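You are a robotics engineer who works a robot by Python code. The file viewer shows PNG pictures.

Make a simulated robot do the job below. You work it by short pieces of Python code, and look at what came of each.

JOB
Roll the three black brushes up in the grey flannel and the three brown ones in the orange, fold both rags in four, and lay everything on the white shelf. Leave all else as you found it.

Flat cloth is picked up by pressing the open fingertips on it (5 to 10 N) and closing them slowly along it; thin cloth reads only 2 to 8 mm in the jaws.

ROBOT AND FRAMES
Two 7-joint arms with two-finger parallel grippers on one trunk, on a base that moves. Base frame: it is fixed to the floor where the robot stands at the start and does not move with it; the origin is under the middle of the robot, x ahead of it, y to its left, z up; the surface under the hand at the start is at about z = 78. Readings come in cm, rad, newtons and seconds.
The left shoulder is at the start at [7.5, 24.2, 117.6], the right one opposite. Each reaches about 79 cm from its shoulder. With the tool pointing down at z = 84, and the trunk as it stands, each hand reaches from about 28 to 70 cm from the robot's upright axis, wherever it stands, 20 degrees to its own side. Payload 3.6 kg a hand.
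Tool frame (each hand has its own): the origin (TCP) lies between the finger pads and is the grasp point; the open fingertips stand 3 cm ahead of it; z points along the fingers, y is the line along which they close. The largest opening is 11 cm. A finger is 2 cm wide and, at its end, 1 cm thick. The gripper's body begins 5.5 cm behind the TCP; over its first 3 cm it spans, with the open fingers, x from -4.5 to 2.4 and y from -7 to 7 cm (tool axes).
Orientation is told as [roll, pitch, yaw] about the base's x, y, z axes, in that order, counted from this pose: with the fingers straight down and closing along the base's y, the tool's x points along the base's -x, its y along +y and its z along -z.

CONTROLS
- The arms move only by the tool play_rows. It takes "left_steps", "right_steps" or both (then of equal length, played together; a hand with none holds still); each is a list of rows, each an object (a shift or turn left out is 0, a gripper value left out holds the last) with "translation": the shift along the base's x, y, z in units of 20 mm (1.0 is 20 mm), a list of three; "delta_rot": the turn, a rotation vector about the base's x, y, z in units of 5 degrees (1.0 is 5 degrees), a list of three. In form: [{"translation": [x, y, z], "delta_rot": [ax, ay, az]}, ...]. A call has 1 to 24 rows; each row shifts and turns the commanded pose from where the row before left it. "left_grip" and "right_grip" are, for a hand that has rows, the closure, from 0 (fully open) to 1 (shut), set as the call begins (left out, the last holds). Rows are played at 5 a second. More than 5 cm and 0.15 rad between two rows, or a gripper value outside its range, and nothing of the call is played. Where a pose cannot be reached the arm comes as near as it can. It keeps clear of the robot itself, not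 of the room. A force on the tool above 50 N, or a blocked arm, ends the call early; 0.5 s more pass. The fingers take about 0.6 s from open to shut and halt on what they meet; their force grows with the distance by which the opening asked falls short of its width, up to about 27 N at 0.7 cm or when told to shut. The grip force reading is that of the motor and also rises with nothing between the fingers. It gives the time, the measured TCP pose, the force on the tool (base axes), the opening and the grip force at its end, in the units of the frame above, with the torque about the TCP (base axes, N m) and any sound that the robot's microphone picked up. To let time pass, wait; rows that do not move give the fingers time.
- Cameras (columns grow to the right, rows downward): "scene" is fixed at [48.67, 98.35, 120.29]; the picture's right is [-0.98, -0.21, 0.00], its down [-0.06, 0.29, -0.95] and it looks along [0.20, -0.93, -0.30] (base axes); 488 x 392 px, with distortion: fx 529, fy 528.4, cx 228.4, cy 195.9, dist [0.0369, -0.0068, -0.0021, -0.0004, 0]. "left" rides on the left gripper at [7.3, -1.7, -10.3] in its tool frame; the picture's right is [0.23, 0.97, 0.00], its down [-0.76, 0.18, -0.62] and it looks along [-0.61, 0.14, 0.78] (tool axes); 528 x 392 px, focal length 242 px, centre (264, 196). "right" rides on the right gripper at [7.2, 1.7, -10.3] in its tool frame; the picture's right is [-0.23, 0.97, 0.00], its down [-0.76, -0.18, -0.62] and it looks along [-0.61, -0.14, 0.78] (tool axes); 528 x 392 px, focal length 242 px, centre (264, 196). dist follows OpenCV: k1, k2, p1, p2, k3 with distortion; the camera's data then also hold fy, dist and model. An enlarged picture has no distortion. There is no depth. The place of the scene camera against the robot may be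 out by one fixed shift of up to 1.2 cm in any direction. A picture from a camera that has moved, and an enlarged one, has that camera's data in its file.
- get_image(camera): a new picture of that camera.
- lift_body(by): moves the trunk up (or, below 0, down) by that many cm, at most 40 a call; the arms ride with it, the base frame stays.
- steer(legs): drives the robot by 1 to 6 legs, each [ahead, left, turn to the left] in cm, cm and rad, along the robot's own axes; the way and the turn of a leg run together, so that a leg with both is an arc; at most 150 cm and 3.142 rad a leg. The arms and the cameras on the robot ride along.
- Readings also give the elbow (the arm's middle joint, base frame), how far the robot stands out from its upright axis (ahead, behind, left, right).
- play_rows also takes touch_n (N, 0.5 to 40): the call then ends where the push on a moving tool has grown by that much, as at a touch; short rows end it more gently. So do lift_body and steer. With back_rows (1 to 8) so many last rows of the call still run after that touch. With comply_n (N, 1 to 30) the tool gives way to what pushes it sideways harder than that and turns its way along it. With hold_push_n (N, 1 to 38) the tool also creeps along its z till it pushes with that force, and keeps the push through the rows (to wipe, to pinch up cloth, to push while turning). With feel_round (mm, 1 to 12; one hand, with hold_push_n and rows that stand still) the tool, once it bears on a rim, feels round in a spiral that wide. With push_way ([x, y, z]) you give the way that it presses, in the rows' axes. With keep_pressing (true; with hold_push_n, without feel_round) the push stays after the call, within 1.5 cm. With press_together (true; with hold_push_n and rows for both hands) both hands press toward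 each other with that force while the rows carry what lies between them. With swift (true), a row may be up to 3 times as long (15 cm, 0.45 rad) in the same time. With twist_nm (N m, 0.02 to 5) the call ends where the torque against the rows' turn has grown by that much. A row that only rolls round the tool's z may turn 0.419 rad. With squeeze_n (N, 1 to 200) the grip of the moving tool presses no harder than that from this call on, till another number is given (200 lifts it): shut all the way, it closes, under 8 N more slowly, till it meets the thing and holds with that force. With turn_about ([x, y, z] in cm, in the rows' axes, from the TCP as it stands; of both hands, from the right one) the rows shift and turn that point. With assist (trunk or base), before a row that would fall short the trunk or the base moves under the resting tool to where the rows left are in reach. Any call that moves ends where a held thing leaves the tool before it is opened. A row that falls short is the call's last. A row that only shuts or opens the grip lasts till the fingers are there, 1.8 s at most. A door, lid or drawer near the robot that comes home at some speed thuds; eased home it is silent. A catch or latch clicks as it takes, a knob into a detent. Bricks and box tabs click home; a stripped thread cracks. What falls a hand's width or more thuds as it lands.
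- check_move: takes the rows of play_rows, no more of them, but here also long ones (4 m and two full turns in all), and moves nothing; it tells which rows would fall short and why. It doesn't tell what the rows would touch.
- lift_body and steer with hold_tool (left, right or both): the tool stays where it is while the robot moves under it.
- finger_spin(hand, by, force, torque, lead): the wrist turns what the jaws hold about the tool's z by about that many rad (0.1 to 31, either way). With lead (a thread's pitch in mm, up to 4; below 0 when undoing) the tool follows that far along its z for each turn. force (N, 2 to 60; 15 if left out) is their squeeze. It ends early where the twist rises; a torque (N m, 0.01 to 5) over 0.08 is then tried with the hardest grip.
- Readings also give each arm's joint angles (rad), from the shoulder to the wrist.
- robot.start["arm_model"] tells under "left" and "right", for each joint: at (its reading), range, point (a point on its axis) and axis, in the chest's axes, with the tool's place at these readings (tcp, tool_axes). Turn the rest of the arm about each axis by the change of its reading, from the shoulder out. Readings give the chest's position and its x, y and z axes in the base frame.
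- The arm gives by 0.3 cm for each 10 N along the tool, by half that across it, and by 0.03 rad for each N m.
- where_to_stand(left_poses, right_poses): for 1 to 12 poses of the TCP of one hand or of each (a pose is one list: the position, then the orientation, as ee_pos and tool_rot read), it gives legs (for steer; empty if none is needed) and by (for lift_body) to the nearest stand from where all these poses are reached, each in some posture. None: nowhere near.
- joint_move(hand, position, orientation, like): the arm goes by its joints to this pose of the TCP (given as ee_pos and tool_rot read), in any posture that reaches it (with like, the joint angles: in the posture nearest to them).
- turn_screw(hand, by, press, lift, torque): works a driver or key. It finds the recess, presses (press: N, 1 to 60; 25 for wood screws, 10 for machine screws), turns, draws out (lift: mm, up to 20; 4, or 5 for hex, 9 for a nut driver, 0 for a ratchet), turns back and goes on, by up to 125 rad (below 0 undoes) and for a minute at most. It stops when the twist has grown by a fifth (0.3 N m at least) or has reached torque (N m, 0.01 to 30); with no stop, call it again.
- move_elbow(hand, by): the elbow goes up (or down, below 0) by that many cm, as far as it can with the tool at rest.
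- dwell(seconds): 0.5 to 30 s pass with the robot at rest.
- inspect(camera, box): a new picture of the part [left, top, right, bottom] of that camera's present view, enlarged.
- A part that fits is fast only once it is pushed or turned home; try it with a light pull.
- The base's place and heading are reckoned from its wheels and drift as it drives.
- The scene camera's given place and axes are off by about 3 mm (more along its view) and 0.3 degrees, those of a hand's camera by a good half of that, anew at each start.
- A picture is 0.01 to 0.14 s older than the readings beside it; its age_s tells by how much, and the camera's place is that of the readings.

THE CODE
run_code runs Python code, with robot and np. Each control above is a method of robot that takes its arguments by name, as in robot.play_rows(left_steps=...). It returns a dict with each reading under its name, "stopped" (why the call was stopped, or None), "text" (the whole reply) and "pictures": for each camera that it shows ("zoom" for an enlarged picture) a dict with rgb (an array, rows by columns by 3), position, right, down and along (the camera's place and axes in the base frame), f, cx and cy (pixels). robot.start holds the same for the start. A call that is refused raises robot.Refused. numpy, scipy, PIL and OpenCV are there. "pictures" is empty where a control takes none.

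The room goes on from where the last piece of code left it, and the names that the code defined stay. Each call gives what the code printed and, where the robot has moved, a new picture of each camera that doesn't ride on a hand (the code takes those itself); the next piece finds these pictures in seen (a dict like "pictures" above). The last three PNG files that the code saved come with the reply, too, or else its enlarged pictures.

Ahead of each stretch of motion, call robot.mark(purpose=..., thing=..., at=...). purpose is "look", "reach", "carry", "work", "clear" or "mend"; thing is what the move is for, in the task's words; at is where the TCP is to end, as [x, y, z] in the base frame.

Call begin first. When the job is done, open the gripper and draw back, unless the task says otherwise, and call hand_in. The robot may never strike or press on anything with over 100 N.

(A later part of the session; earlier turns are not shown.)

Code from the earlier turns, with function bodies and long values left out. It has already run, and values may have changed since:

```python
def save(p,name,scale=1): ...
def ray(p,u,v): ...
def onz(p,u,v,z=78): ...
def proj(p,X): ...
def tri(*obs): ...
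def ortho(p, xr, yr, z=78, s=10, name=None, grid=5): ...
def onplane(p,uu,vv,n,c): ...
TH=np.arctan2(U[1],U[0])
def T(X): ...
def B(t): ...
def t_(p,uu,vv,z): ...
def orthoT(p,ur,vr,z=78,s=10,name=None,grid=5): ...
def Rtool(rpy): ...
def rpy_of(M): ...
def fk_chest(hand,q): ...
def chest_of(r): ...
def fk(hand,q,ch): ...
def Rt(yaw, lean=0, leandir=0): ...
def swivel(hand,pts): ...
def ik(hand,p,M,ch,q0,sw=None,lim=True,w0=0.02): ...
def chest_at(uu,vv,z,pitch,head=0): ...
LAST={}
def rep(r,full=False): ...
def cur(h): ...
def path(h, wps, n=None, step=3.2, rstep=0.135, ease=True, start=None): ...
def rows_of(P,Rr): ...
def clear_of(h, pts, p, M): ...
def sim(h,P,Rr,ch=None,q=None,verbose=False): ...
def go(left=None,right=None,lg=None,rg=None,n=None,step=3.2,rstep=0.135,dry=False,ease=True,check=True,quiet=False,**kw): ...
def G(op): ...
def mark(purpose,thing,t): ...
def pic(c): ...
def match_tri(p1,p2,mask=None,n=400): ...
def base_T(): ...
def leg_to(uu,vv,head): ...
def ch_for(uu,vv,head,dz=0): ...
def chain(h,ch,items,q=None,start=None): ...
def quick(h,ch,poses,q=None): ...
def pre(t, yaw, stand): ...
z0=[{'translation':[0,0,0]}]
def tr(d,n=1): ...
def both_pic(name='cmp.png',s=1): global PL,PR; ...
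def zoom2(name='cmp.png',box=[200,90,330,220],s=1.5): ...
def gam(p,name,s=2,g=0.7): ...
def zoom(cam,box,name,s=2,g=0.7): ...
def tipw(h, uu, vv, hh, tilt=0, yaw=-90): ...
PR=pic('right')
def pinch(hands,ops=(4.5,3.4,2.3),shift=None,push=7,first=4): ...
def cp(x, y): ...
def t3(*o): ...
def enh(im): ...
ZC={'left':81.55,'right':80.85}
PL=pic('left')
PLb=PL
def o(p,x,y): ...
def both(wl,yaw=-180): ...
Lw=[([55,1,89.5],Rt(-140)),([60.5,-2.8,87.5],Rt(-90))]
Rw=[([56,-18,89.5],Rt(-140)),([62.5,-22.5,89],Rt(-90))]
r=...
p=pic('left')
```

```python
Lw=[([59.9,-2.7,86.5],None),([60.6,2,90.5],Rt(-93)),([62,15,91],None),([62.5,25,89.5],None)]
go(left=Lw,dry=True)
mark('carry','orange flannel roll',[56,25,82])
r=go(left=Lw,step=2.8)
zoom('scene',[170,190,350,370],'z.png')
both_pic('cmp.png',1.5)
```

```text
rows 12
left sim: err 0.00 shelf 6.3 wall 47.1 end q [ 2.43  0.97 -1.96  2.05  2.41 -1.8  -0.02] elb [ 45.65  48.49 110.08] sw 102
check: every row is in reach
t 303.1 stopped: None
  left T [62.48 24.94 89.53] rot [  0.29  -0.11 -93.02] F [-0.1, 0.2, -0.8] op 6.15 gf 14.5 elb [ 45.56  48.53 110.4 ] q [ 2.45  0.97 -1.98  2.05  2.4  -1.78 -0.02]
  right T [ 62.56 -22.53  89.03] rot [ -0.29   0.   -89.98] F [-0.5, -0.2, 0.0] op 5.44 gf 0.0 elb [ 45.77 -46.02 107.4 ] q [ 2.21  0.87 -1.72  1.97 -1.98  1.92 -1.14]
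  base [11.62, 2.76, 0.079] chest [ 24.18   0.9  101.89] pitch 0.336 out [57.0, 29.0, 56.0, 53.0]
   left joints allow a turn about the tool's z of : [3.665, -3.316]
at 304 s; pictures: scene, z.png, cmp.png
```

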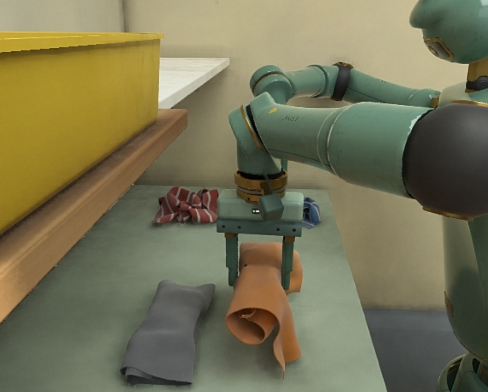

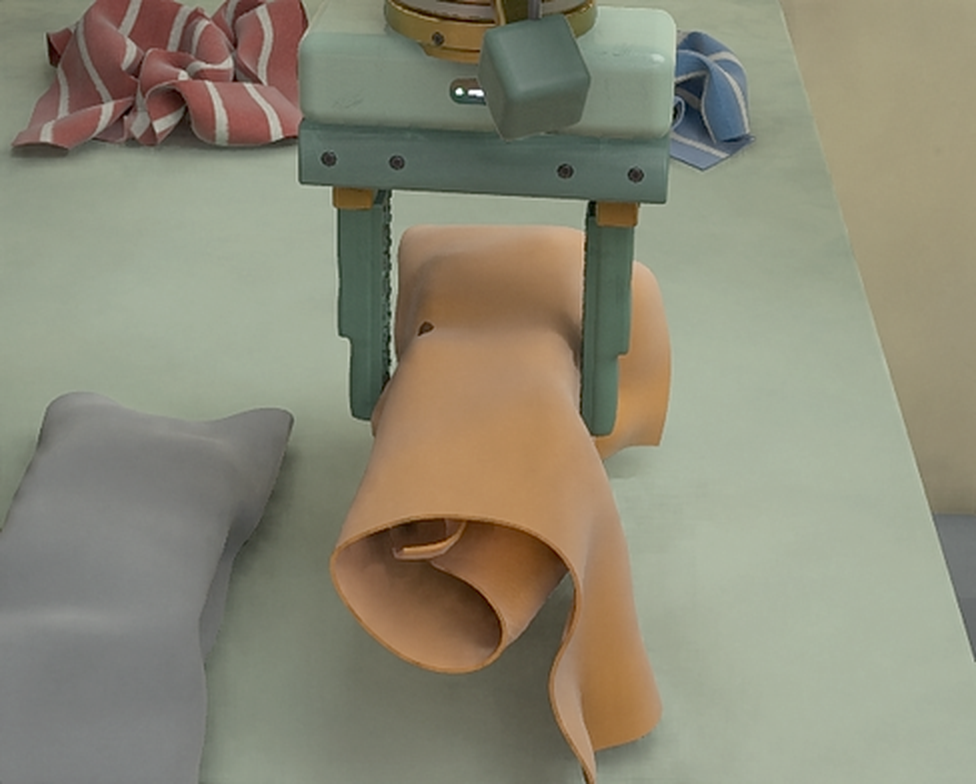

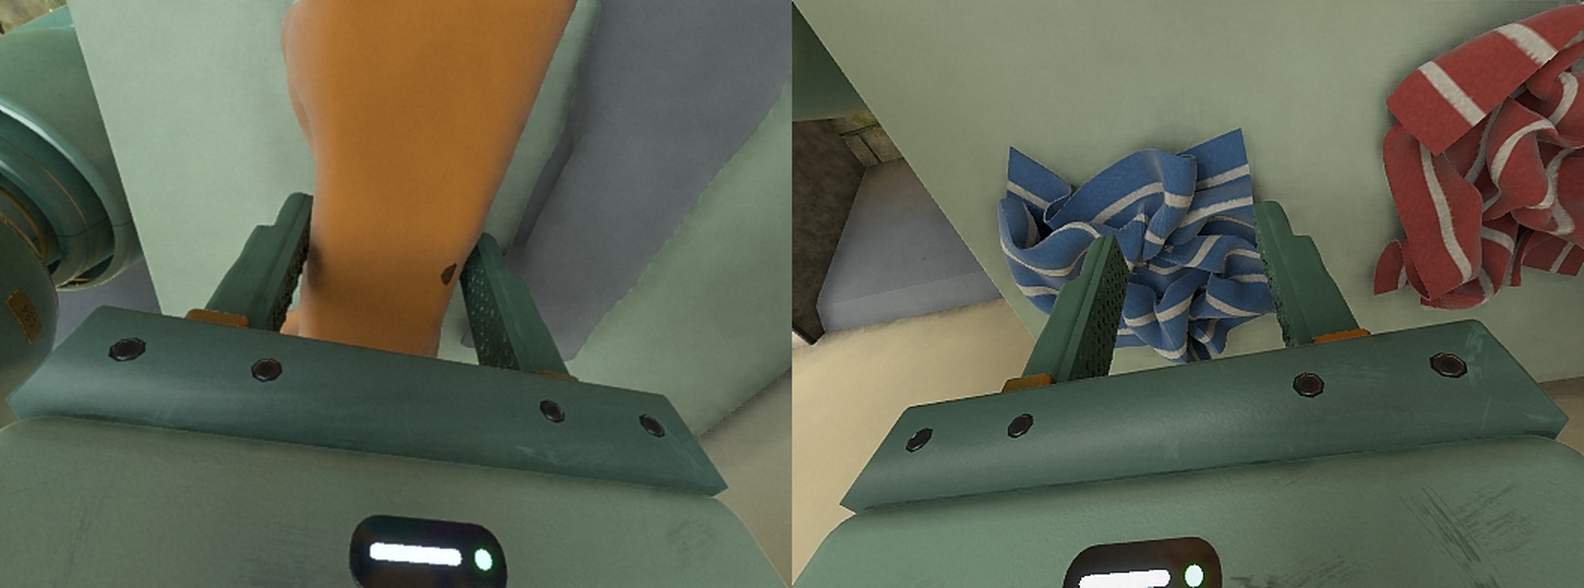

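```python
Lw=[([60.8,25,87.8],None),([57.3,25,84.8],None),([54.4,25,82.9],None)]
go(left=Lw+[([54.1,25,81.9],None)],dry=True)
r=go(left=Lw,step=1.6,quiet=True)
zoom('scene',[200,230,350,392],'z0.png')
r=go(left=[([54.1,25,81.9],None)],n=2,touch_n=2.5)
zoom('scene',[200,230,350,392],'z.png')
p=pic('left');gam(p,'l.png')
```

```text
rows 5
left sim: err 0.00 shelf 6.5 wall 75.0 end q [ 2.33  1.12 -2.05  2.41  2.1  -1.63  0.15] elb [ 43.14  51.28 106.5 ] sw 102
check: every row is in reach
t 308.9 stopped: None
  left T [54.04 25.02 81.98] rot [  0.52  -0.17 -93.08] F [-0.2, 0.3, 0.9] op 6.15 gf 14.6 elb [ 42.97  51.47 106.29] q [ 2.32  1.13 -2.04  2.41  2.1  -1.65  0.15]
  right T [ 62.54 -22.52  89.05] rot [ -0.29   0.   -89.98] F [-0.3, -0.3, -0.1] op 5.44 gf 0.0 elb [ 45.77 -46.02 107.4 ] q [ 2.21  0.87 -1.72  1.97 -1.98  1.92 -1.14]
  base [11.62, 2.76, 0.079] chest [ 24.15   0.9  101.9 ] pitch 0.336 out [57.0, 29.0, 58.0, 53.0]
   left joints allow a turn about the tool's z of : [3.316, -2.967]
at 309 s; pictures: scene, z0.png, z.png, l.png
```

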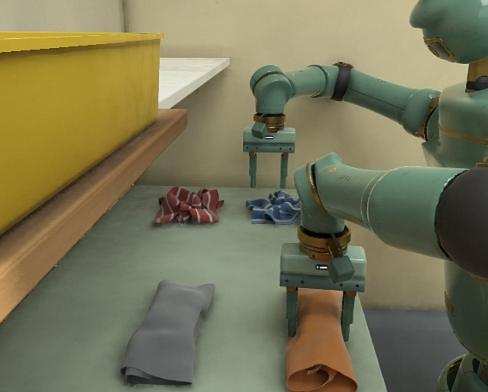

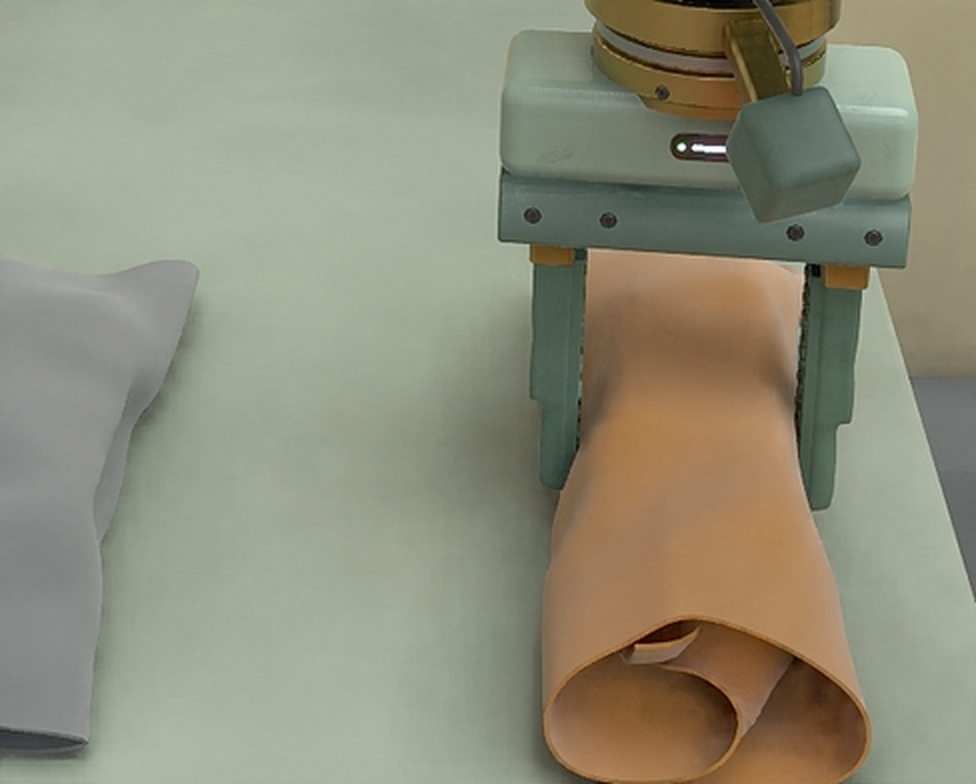

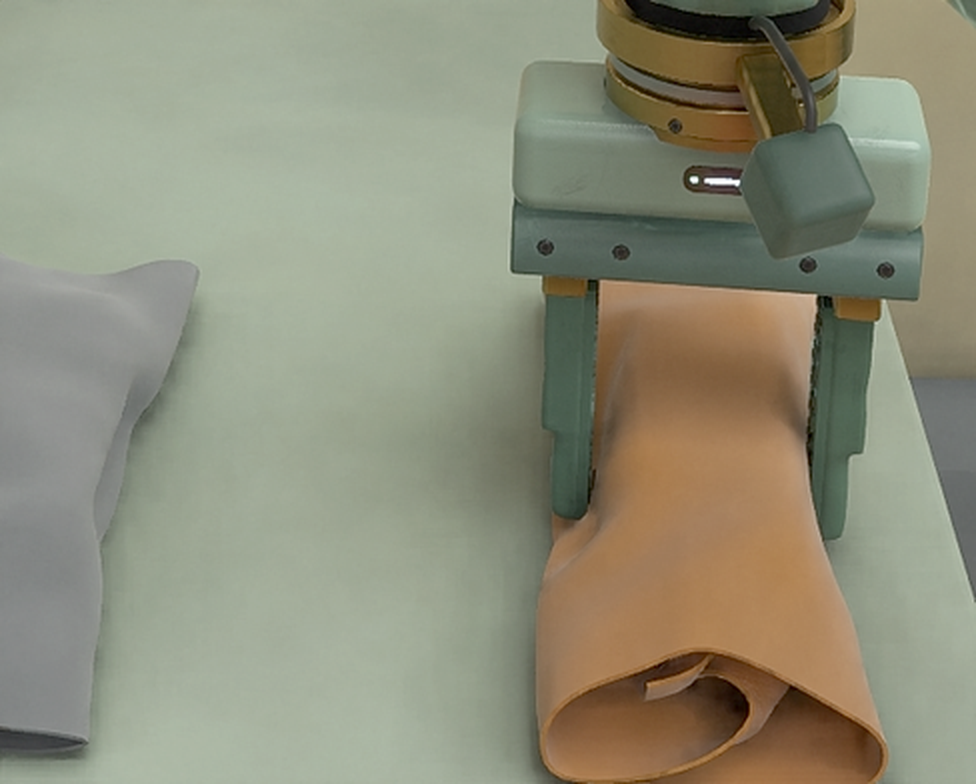

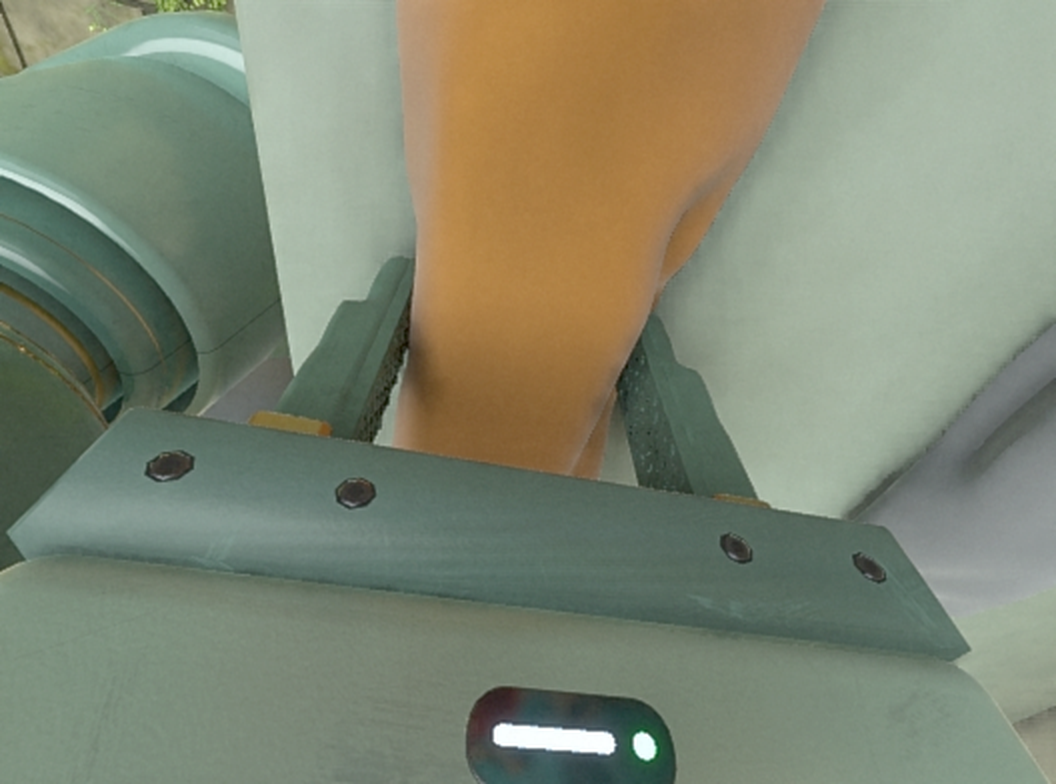

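```python
mark('clear','orange flannel roll',[55,24,88])
r=robot.play_rows(left_steps=z0*2,left_grip=G(8.4));LAST['r']=r
ZA=zoom('right',[125,80,215,170],'za.png')
ZB=zoom('right',[215,70,325,180],'zb.png')
ZSb=zoom('scene',[243,183,323,233],'zs.png')
```

```text
at 310 s; pictures: scene, za.png, zb.png, zs.png
```

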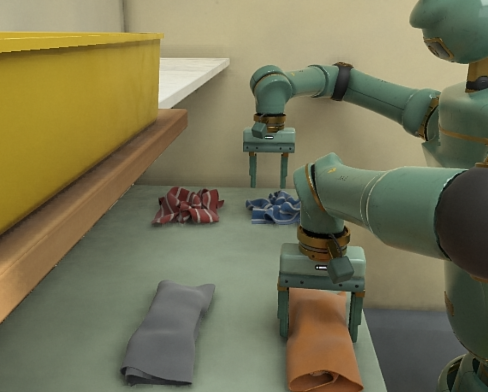

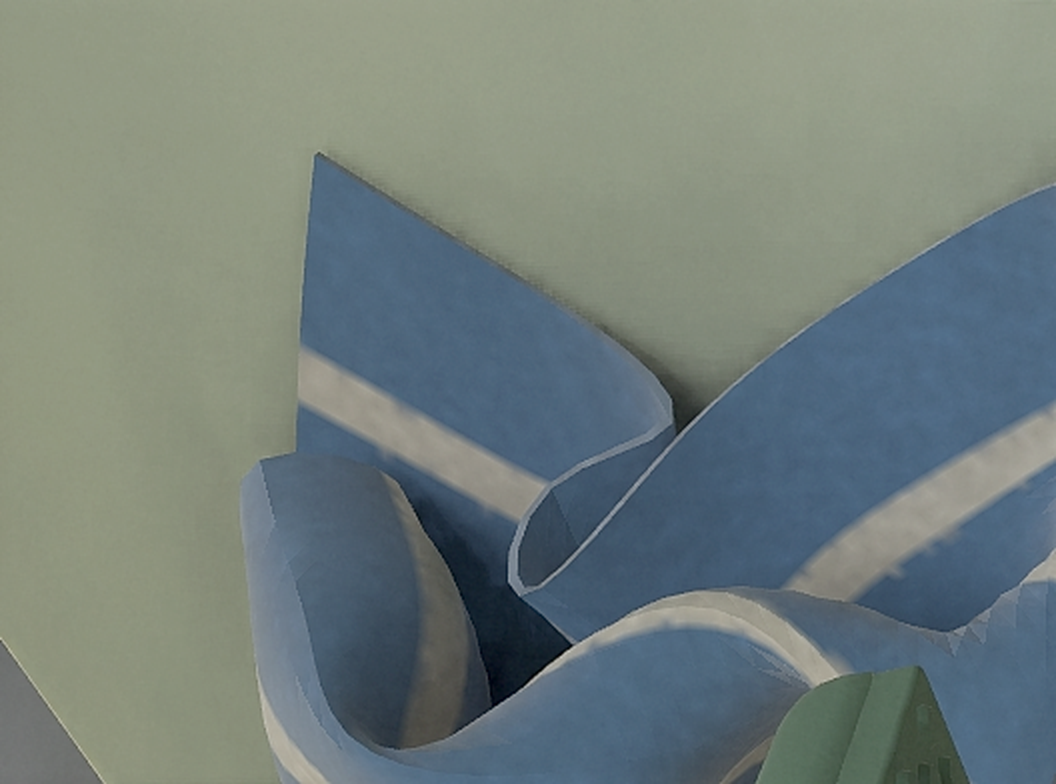

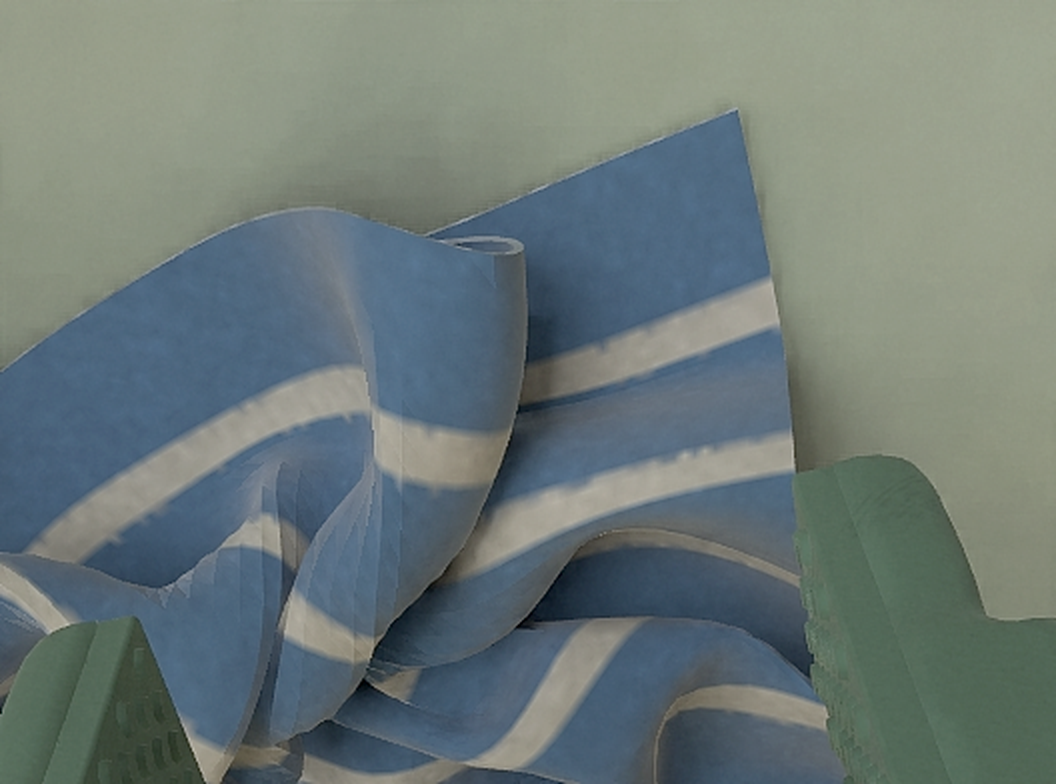

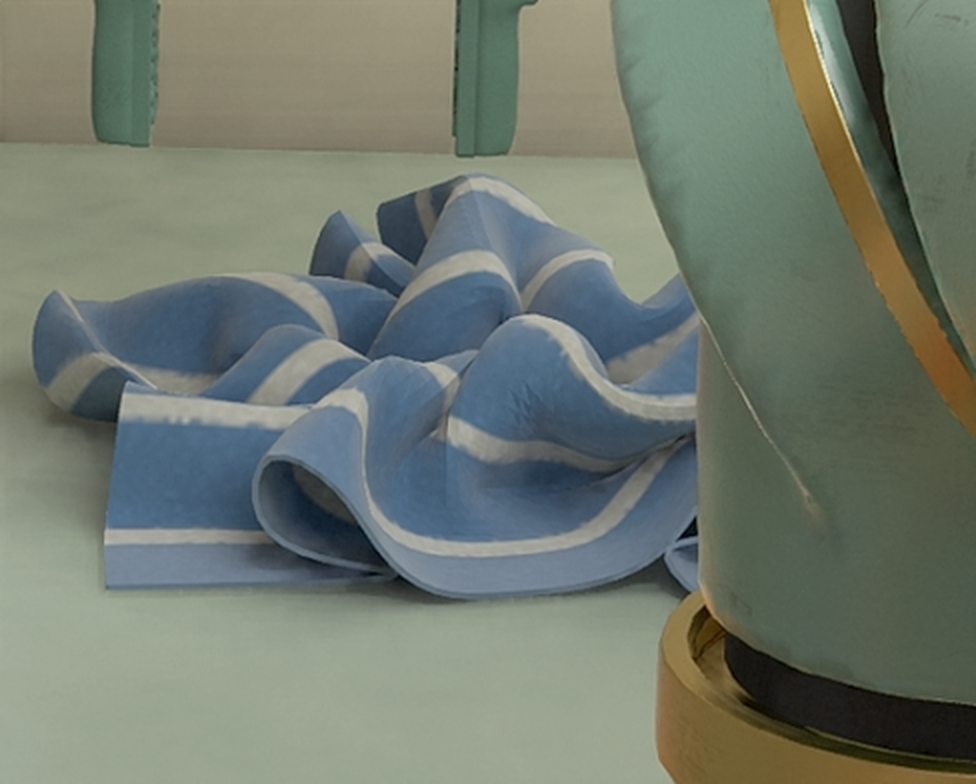

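```python
ZRr=zoom('right',[370,0,528,220],'za.png')
ZSr=zoom('scene',[148,178,228,232],'zs.png')
PRblue2=pic('right')
orthoT(PRblue2,(68,94),(-42,-12),78.0,32,'o2.png',1)
```

```text
at 310 s; pictures: za.png, zs.png, o2.png
```

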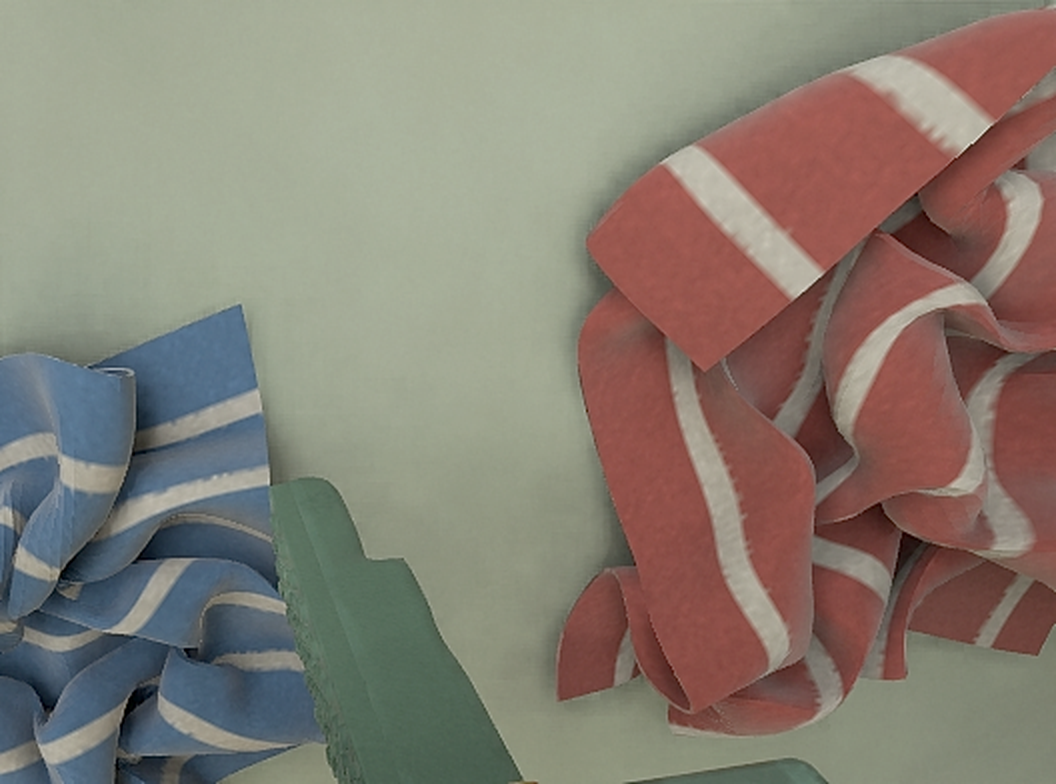

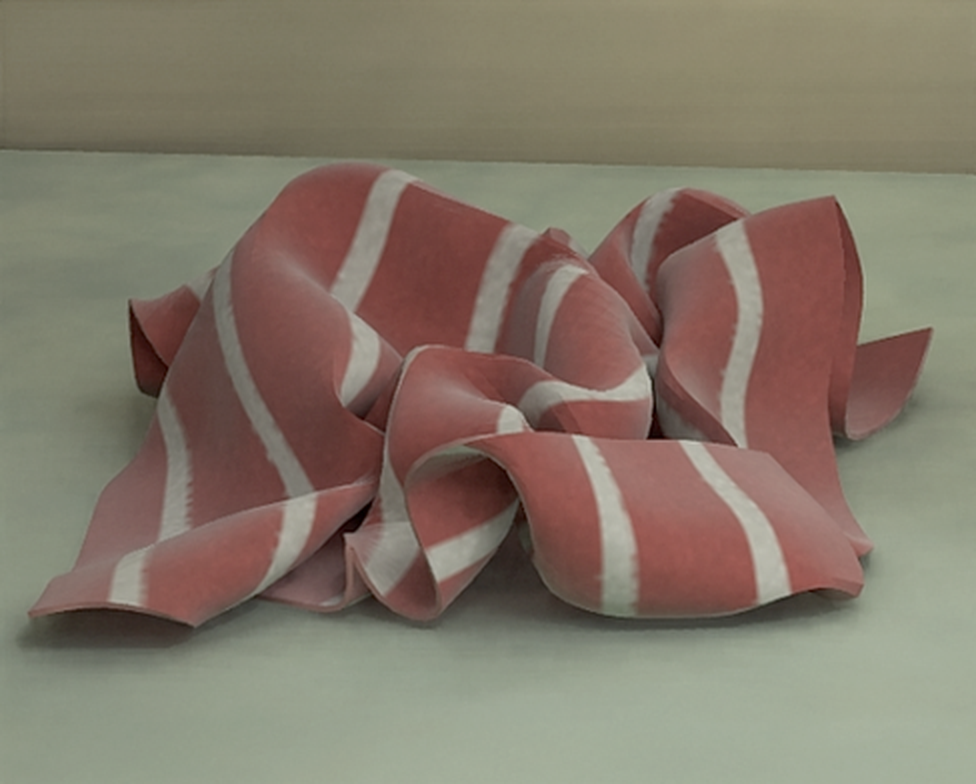

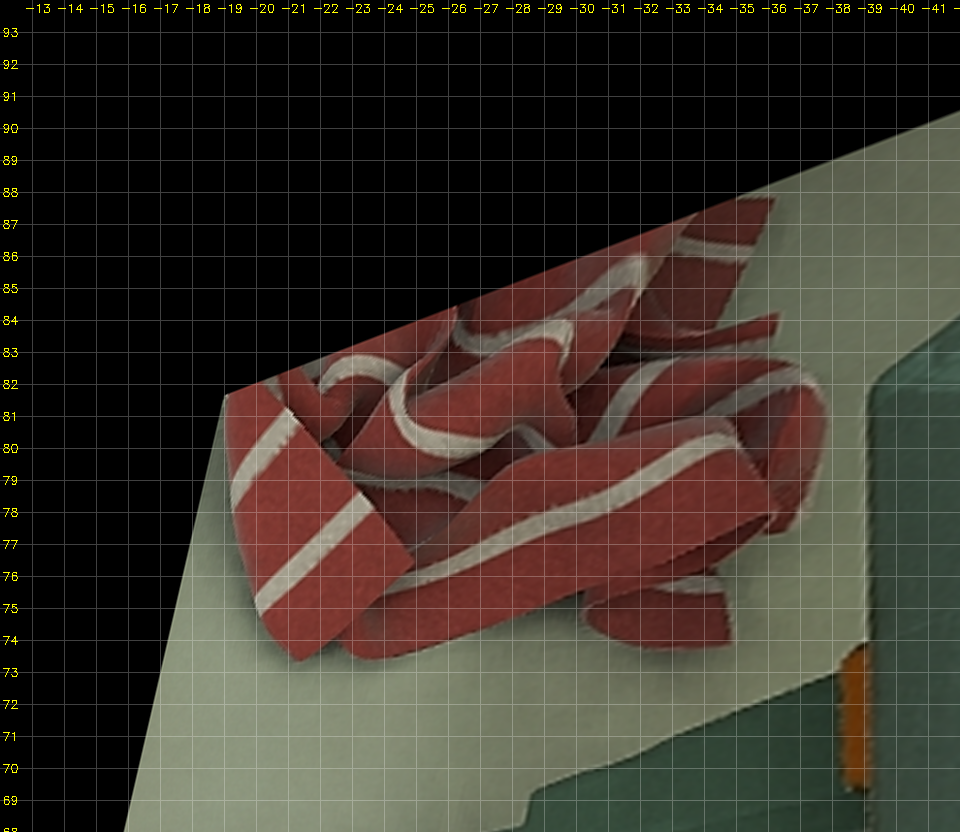

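```python
print(robot.start['text'][:1500] if 'text' in robot.start else robot.start.keys())
orthoT(PLb,(-30,50),(-50,50),15,8,'o1.png',10)
p=pic('left');orthoT(p,(-30,50),(-50,60),15,8,'o2.png',10);gam(p,'l.png')
for nm,poses in [('E',[[*B([75,-23.5,82]),0,0,TH-np.pi]]),('A',[[*B([53,-20.5,81.5]),0,0,TH-np.pi/2]])]:
    print(nm,robot.where_to_stand(left_poses=poses)['text'])
```

```text
t: 0.0
left_ee_pos: [52.92, 21.03, 99.17]
left_tool_rot: [0.002, -0.007, -0.004]
left_force: [0.0, 0.0, 0.0]
left_torque: [0.0, 0.0, 0.0]
left_opening: 11.02
left_finger_force: 0.0
left_joint angles: [1.511, 0.681, -1.241, 1.637, 2.189, -2.208, 1.689]
left_elbow: [33.12, 41.7, 112.9]
right_ee_pos: [46.27, -18.71, 97.29]
right_tool_rot: [-0.002, 0.009, -0.002]
right_force: [0.0, 0.0, 0.0]
right_torque: [0.0, 0.0, 0.0]
right_opening: 11.02
right_finger_force: 0.1
right_joint angles: [1.82, 0.763, -1.73, 1.92, -2.077, 1.765, -2.536]
right_elbow: [32.0, -43.59, 119.39]
trunk travel left (down, up): [-29.2, 47.1]
robot x, y, heading: [0.25, 0.11, 0.003]
stands out: [58.0, 27.0, 49.0, 50.0]
chest position: [5.64, -0.02, 117.84]
chest axes: [[0.9879, 0.0, -0.1554], [0.0, 1.0, 0.0], [0.1554, 0.0, 0.9879]]
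E legs: [[7.5, 0.0, 0.0], [0.0, 0.0, -0.524]]
by: 0.0
A legs: [[0.0, 0.0, -0.262]]
by: 0.0
at 310 s; pictures: scene, o1.png, o2.png, l.png
```

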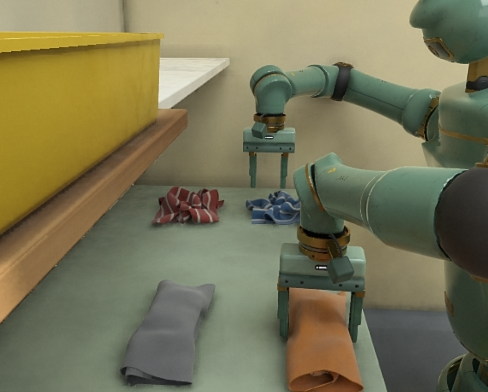

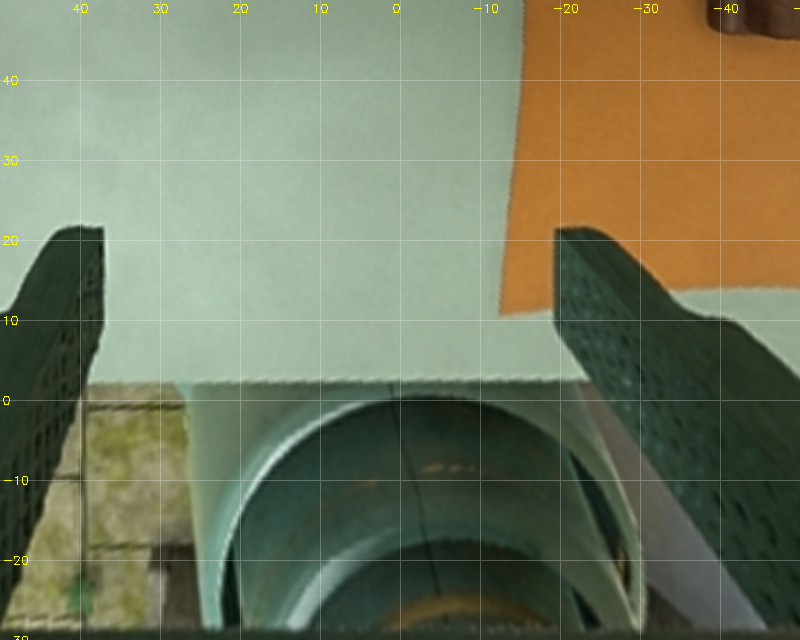

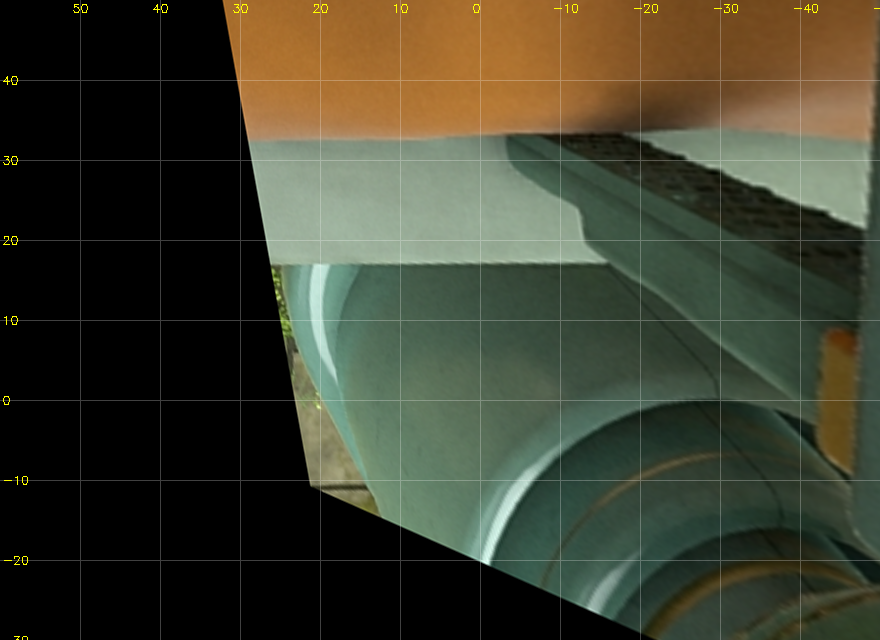

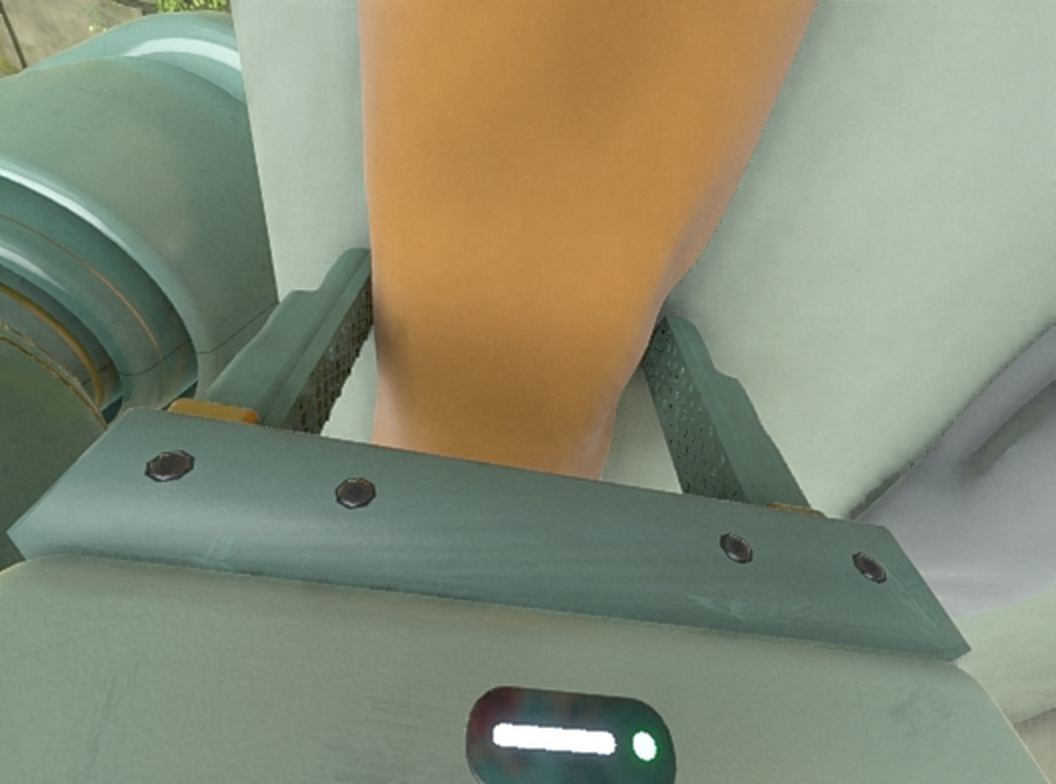

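```python
def tip(h,uu,vv,hh,yaw,lean=0,ld=0):
    # fingertip centre at (uu,vv), hh above one cloth layer; fingers lean toward direction ld
    M=Rt(yaw,lean,ld);zt=T(M[:,2])
    return (np.array([uu,vv,ZC[h]-3+hh])-3*zt,M)
for st in [(14,5.5,-18),(12,5,-15)]:
    ch=ch_for(st[0]+0.7,st[1],st[2],0);print('== stand',st)
    L=[('toA',[tip('left',52,-12,6,-143),tip('left',52.9,-20.5,0,-143)]),
       ('drag',[tip('left',49.5,-10,0,-140),tip('left',50,2,0,-132)]),
       ('lift',[tip('left',56,4,14,-155),tip('left',67,6,31,-180,12,0)]),
       ('ph1',[tip('left',58,6,23,-180,5,0),tip('left',47,6,14,-180,-8,0)]),
       ('ph2',[tip('left',56,6,11,-180,0,0),tip('left',64,6,1,-180,0,0)]),
       ('G',[tip('left',55,2,6,-90),tip('left',49.5,-4,0,0,5,0)]),
       ('E',[tip('left',60,-10,6,-60),tip('left',75,-23.5,1,-120,25,-45)])]
    R=[('toB',[tip('right',64.6,-22.1,0,-82)]),
       ('drag',[tip('right',71,-15,0,-128)]),
       ('lift',[tip('right',64,-15,14,-155,8,0),tip('right',67,-14,31,-180,12,0)]),
       ('ph1',[tip('right',58,-14,23,-180,5,0),tip('right',47,-14,14,-180,-8,0)]),
       ('ph2',[tip('right',56,-14,11,-180,0,0),tip('right',64,-14,1,-180,0,0)]),
       ('G',[tip('right',63,-4,0,-180,-5,0)]),
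       ('F',[tip('right',68,-25,5,-120),tip('right',73,-33.5,0,-90)])]
    chain('left',ch,L,q=np.array([2.3,0.5,-1.9,2.0,2.3,-1.6,0.2]),start=(B([56,8,88]),Rt(-120)))
    chain('right',ch,R,start=(B([62.5,-22.5,89]),Rt(-90)))
```

```text
== stand (14, 5.5, -18)
toA: left sim: err 0.00 shelf 3.2 wall 27.3 end q [ 2.1  -0.19 -1.78  1.48  2.26 -1.6  -0.08] elb [ 60.42   6.82 106.45] sw 108
drag: left sim: err 0.00 shelf 2.2 wall 27.3 end q [ 2.26  0.4  -1.91  2.41  2.06 -1.43  0.36] elb [ 64.88  24.71 110.6 ] sw 111
lift: left sim: err 0.64 shelf 2.2 wall 50.2 end q [ 2.86  0.59 -1.84  1.71  2.86 -2.1  -1.06] elb [ 55.34  33.4  123.35] sw 114
ph1: left sim: err 0.65 shelf 5.3 wall 53.5 end q [ 2.65  0.62 -1.73  2.41  2.77 -1.53 -0.75] elb [ 59.15  33.04 119.26] sw 115
ph2: left sim: err 0.00 shelf 3.5 wall 53.5 end q [ 2.25  0.7  -1.95  2.12  2.16 -1.56 -1.02] elb [ 63.81  34.04 108.7 ] sw 107
G: left sim: err 0.00 shelf 3.5 wall 43.5 end q [ 2.97 -0.27 -2.32  2.26  2.5  -0.48  1.98] elb [ 47.25   9.49 126.07] sw 168
E: left sim: err 0.00 shelf 5.0 wall 28.7 end q [ 2.15 -0.08 -2.02  1.18  1.95 -1.08 -0.2 ] elb [ 62.27  10.24 107.36] sw 120
toB: right sim: err 0.00 shelf 6.5 wall 5.6 end q [ 2.01  0.48 -1.75  1.67 -2.02  1.71 -1.37] elb [ 43.81 -41.87 103.75] sw 99
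drag: right sim: err 0.00 shelf 6.7 wall 6.6 end q [ 1.94  0.17 -1.66  1.29 -2.08  1.8  -0.67] elb [ 48.95 -33.63 101.96] sw 95
lift: right sim: err 0.00 shelf 1.1 wall 9.8 end q [ 2.49  0.19 -1.44  1.26 -2.07  2.27  0.01] elb [ 43.73 -32.7  118.6 ] sw 99
ph1: right sim: err 0.00 shelf 4.8 wall 7.2 end q [ 2.05  0.46 -1.26  2.17 -1.94  2.28  0.65] elb [ 43.91 -41.3  106.24] sw 85
ph2: right sim: err 0.00 shelf 8.4 wall 7.2 end q [ 1.87  0.31 -1.54  1.67 -2.24  1.95  0.41] elb [ 47.04 -37.44 100.2 ] sw 87
G: right sim: err 0.00 shelf 9.1 wall 11.1 end q [ 1.84  0.02 -1.54  1.48 -2.22  2.    0.49] elb [ 50.39 -29.03  99.31] sw 86
F: right sim: err 0.00 shelf 3.3 wall 6.9 end q [ 1.98  0.42 -1.77  1.09 -1.97  1.74 -1.77] elb [ 45.05 -40.4  102.92] sw 100
== stand (12, 5, -15)
toA: left sim: err 0.00 shelf 5.9 wall 27.3 end q [ 2.08 -0.24 -1.78  1.38  2.27 -1.63 -0.17] elb [ 57.66   7.56 105.82] sw 107
drag: left sim: err 0.00 shelf 5.0 wall 27.3 end q [ 2.24  0.39 -1.89  2.33  2.08 -1.46  0.25] elb [ 62.    26.6  109.97] sw 110
lift: left sim: err 0.07 shelf 3.7 wall 50.2 end q [ 2.76  0.51 -1.77  1.57  2.86 -2.18 -1.09] elb [ 53.85  32.33 122.48] sw 111
ph1: left sim: err 0.08 shelf 5.3 wall 53.5 end q [ 2.59  0.6  -1.73  2.33  2.76 -1.59 -0.81] elb [ 56.68  33.89 118.33] sw 113
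ph2: left sim: err 0.00 shelf 6.3 wall 53.5 end q [ 2.2   0.64 -1.9   2.01  2.18 -1.59 -1.1 ] elb [ 61.15  34.09 107.91] sw 106
G: left sim: err 0.00 shelf 6.2 wall 43.5 end q [ 2.95 -0.28 -2.36  2.18  2.58 -0.5   1.83] elb [ 45.37  10.21 125.58] sw 169
E: left sim: err 0.00 shelf 6.6 wall 28.7 end q [ 2.11 -0.17 -2.02  0.99  2.04 -1.09 -0.36] elb [ 58.83   9.55 106.17] sw 120
toB: right sim: err 0.00 shelf 6.5 wall 5.8 end q [ 2.01  0.52 -1.76  1.64 -2.02  1.72 -1.38] elb [ 43.58 -41.63 103.71] sw 99
drag: right sim: err 0.00 shelf 6.7 wall 6.9 end q [ 1.94  0.2  -1.67  1.25 -2.08  1.8  -0.69] elb [ 48.6  -33.21 101.99] sw 95
lift: right sim: err 0.00 shelf 1.1 wall 10.0 end q [ 2.49  0.22 -1.47  1.22 -2.07  2.27 -0.01] elb [ 43.42 -32.35 118.54] sw 99
ph1: right sim: err 0.00 shelf 4.8 wall 7.3 end q [ 2.06  0.5  -1.29  2.14 -1.95  2.28  0.64] elb [ 43.48 -41.24 106.42] sw 85
ph2: right sim: err 0.00 shelf 8.4 wall 7.3 end q [ 1.87  0.34 -1.54  1.64 -2.24  1.94  0.4 ] elb [ 46.7  -37.2  100.33] sw 88
G: right sim: err 0.00 shelf 9.1 wall 11.3 end q [ 1.85  0.05 -1.54  1.44 -2.21  1.99  0.47] elb [ 49.92 -28.75  99.48] sw 87
F: right sim: err 0.00 shelf 3.3 wall 7.2 end q [ 1.98  0.45 -1.78  1.05 -1.97  1.75 -1.78] elb [ 44.94 -39.95 102.85] sw 100
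at 310 s; pictures: none, as the robot has not moved
```

```python
for st,dz in [((15.5,5,-15),10),((16,5,-14),16)]:
    ch=ch_for(st[0]+0.7,st[1],st[2],dz);print('== stand',st,dz,T(ch[0]))
    chain('left',ch,L[:-1],q=np.array([2.0,0.5,-1.6,2.0,2.3,-1.8,0.2]),start=(B([56,8,88]),Rt(-120)))
    chain('right',ch,R[:-1],start=(B([62.5,-22.5,89]),Rt(-90)))
```

```text
== stand (15.5, 5, -15) 10 [ 23.25   3.11 112.  ]
toA: left sim: err 0.00 shelf 4.5 wall 27.3 end q [ 1.56 -0.27 -1.69  1.23  1.92 -1.74 -0.18] elb [ 56.03   7.98 104.67] sw 86
drag: left sim: err 0.00 shelf 5.8 wall 27.3 end q [ 1.64  0.4  -1.84  2.21  1.77 -1.67  0.32] elb [ 62.2   27.57 106.48] sw 93
lift: left sim: err 0.00 shelf 3.7 wall 50.2 end q [ 2.2   0.58 -1.45  1.81  2.6  -2.27 -0.81] elb [ 59.51  33.64 122.97] sw 92
ph1: left sim: err 0.00 shelf 5.1 wall 53.5 end q [ 1.84  0.56 -1.51  2.39  2.37 -1.85 -0.46] elb [ 61.95  32.37 113.33] sw 90
ph2: left sim: err 0.00 shelf 5.1 wall 53.5 end q [ 1.48  0.62 -1.52  1.9   1.88 -1.85 -1.01] elb [ 60.33  34.64 103.52] sw 83
G: left sim: err 0.00 shelf 4.4 wall 43.5 end q [ 1.82  0.11 -1.98  2.06  1.76 -1.49  2.69] elb [ 61.81  18.69 111.46] sw 105
toB: right sim: err 0.00 shelf 6.5 wall 6.5 end q [ 1.71  0.49 -1.83  1.53 -2.07  1.51 -1.35] elb [ 43.45 -39.86 108.53] sw 100
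drag: right sim: err 0.00 shelf 6.7 wall 8.6 end q [ 1.63  0.17 -1.72  1.13 -2.11  1.61 -0.67] elb [ 47.9  -31.18 106.4 ] sw 94
lift: right sim: err 0.00 shelf 1.1 wall 9.7 end q [ 2.14  0.33 -1.45  1.5  -2.14  2.1   0.22] elb [ 44.45 -35.22 122.33] sw 93
ph1: right sim: err 0.00 shelf 4.8 wall 6.8 end q [ 1.74  0.56 -1.45  2.22 -2.12  2.09  0.69] elb [ 42.11 -41.67 110.68] sw 85
ph2: right sim: err 0.00 shelf 8.4 wall 6.8 end q [ 1.56  0.34 -1.61  1.55 -2.32  1.75  0.42] elb [ 45.41 -35.84 104.76] sw 87
G: right sim: err 0.00 shelf 9.1 wall 12.7 end q [ 1.54  0.06 -1.62  1.35 -2.3   1.81  0.48] elb [ 48.39 -27.44 103.67] sw 84
== stand (16, 5, -14) 16 [ 21.28   3.86 118.  ]
toA: left sim: err 0.00 shelf 7.1 wall 27.3 end q [ 1.35 -0.34 -1.73  0.97  1.79 -1.62 -0.39] elb [ 51.42   7.59 107.37] sw 83
drag: left sim: err 0.00 shelf 8.2 wall 27.3 end q [ 1.44  0.37 -1.89  2.02  1.61 -1.57  0.16] elb [ 58.99  28.24 108.83] sw 92
lift: left sim: err 0.00 shelf 3.7 wall 50.2 end q [ 2.02  0.56 -1.52  1.81  2.38 -2.1  -0.93] elb [ 58.23  34.23 126.22] sw 93
ph1: left sim: err 0.00 shelf 5.3 wall 53.5 end q [ 1.66  0.54 -1.65  2.3   2.14 -1.77 -0.6 ] elb [ 59.6   33.28 115.96] sw 90
ph2: left sim: err 0.00 shelf 7.7 wall 53.5 end q [ 1.36  0.54 -1.62  1.71  1.73 -1.66 -1.19] elb [ 57.92  33.6  107.8 ] sw 86
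G: left sim: err 0.00 shelf 7.0 wall 43.5 end q [ 1.51  0.13 -1.96  1.89  1.61 -1.54  2.57] elb [ 58.83  20.74 110.44] sw 96
toB: right sim: err 0.00 shelf 6.5 wall 8.2 end q [ 1.52  0.43 -1.85  1.34 -2.07  1.39 -1.39] elb [ 42.67 -37.23 111.18] sw 101
drag: right sim: err 0.00 shelf 6.7 wall 11.3 end q [ 1.45  0.09 -1.74  0.87 -2.08  1.49 -0.77] elb [ 46.51 -27.37 109.08] sw 94
lift: right sim: err 0.00 shelf 1.1 wall 10.6 end q [ 1.94  0.37 -1.49  1.53 -2.18  1.98  0.28] elb [ 43.7  -35.37 124.85] sw 91
ph1: right sim: err 0.00 shelf 4.8 wall 7.3 end q [ 1.58  0.59 -1.57  2.16 -2.21  1.96  0.68] elb [ 40.13 -41.18 114.01] sw 87
ph2: right sim: err 0.00 shelf 8.4 wall 7.3 end q [ 1.39  0.31 -1.64  1.38 -2.33  1.61  0.39] elb [ 43.81 -33.52 107.88] sw 87
G: right sim: err 0.00 shelf 9.1 wall 15.0 end q [ 1.36  0.02 -1.66  1.16 -2.3   1.68  0.42] elb [ 46.24 -24.97 106.81] sw 83
at 310 s; pictures: none, as the robot has not moved
```

```python
mark('clear','orange flannel roll',[54,25,92])
r=robot.lift_body(by=10,hold_tool='right');LAST['r']=r;print(r['stopped'])
zoom('scene',[100,250,380,392],'z0.png')
mark('reach','blue rag',[62.5,-22.5,89])
r=robot.steer(legs=[leg_to(15.5,5,-15)],hold_tool='right');LAST['r']=r;rep(r);print(base_T())
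both_pic('cmp.png',1.5)
orthoT(PR,(46,72),(-40,-12),77.9,32,'o2.png',1)
```

```text
None
t 315.1 stopped: None
  left T [61.99 18.62 91.88] rot [   0.4    -0.23 -105.97] F [-0.5, -0.2, 0.3] op 8.47 gf 0.0 elb [ 54.6   46.76 112.6 ] q [ 1.87  1.09 -1.69  2.25  2.14 -1.82  0.14]
  right T [ 62.53 -22.61  89.02] rot [ -0.4   -0.17 -90.04] F [-0.5, -0.3, 0.2] op 5.44 gf 0.1 elb [ 41.82 -41.94 113.38] q [ 1.88  0.56 -1.81  1.7  -2.01  1.66 -1.21]
  base [14.89, 6.8, -0.145] chest [ 23.23   2.92 111.9 ] pitch 0.215 out [59.0, 30.0, 57.0, 45.0]
(np.float64(15.579330193132456), np.float64(5.023601370864476), np.float64(-14.981159822138808))
at 315 s; pictures: scene, z0.png, cmp.png, o2.png
```

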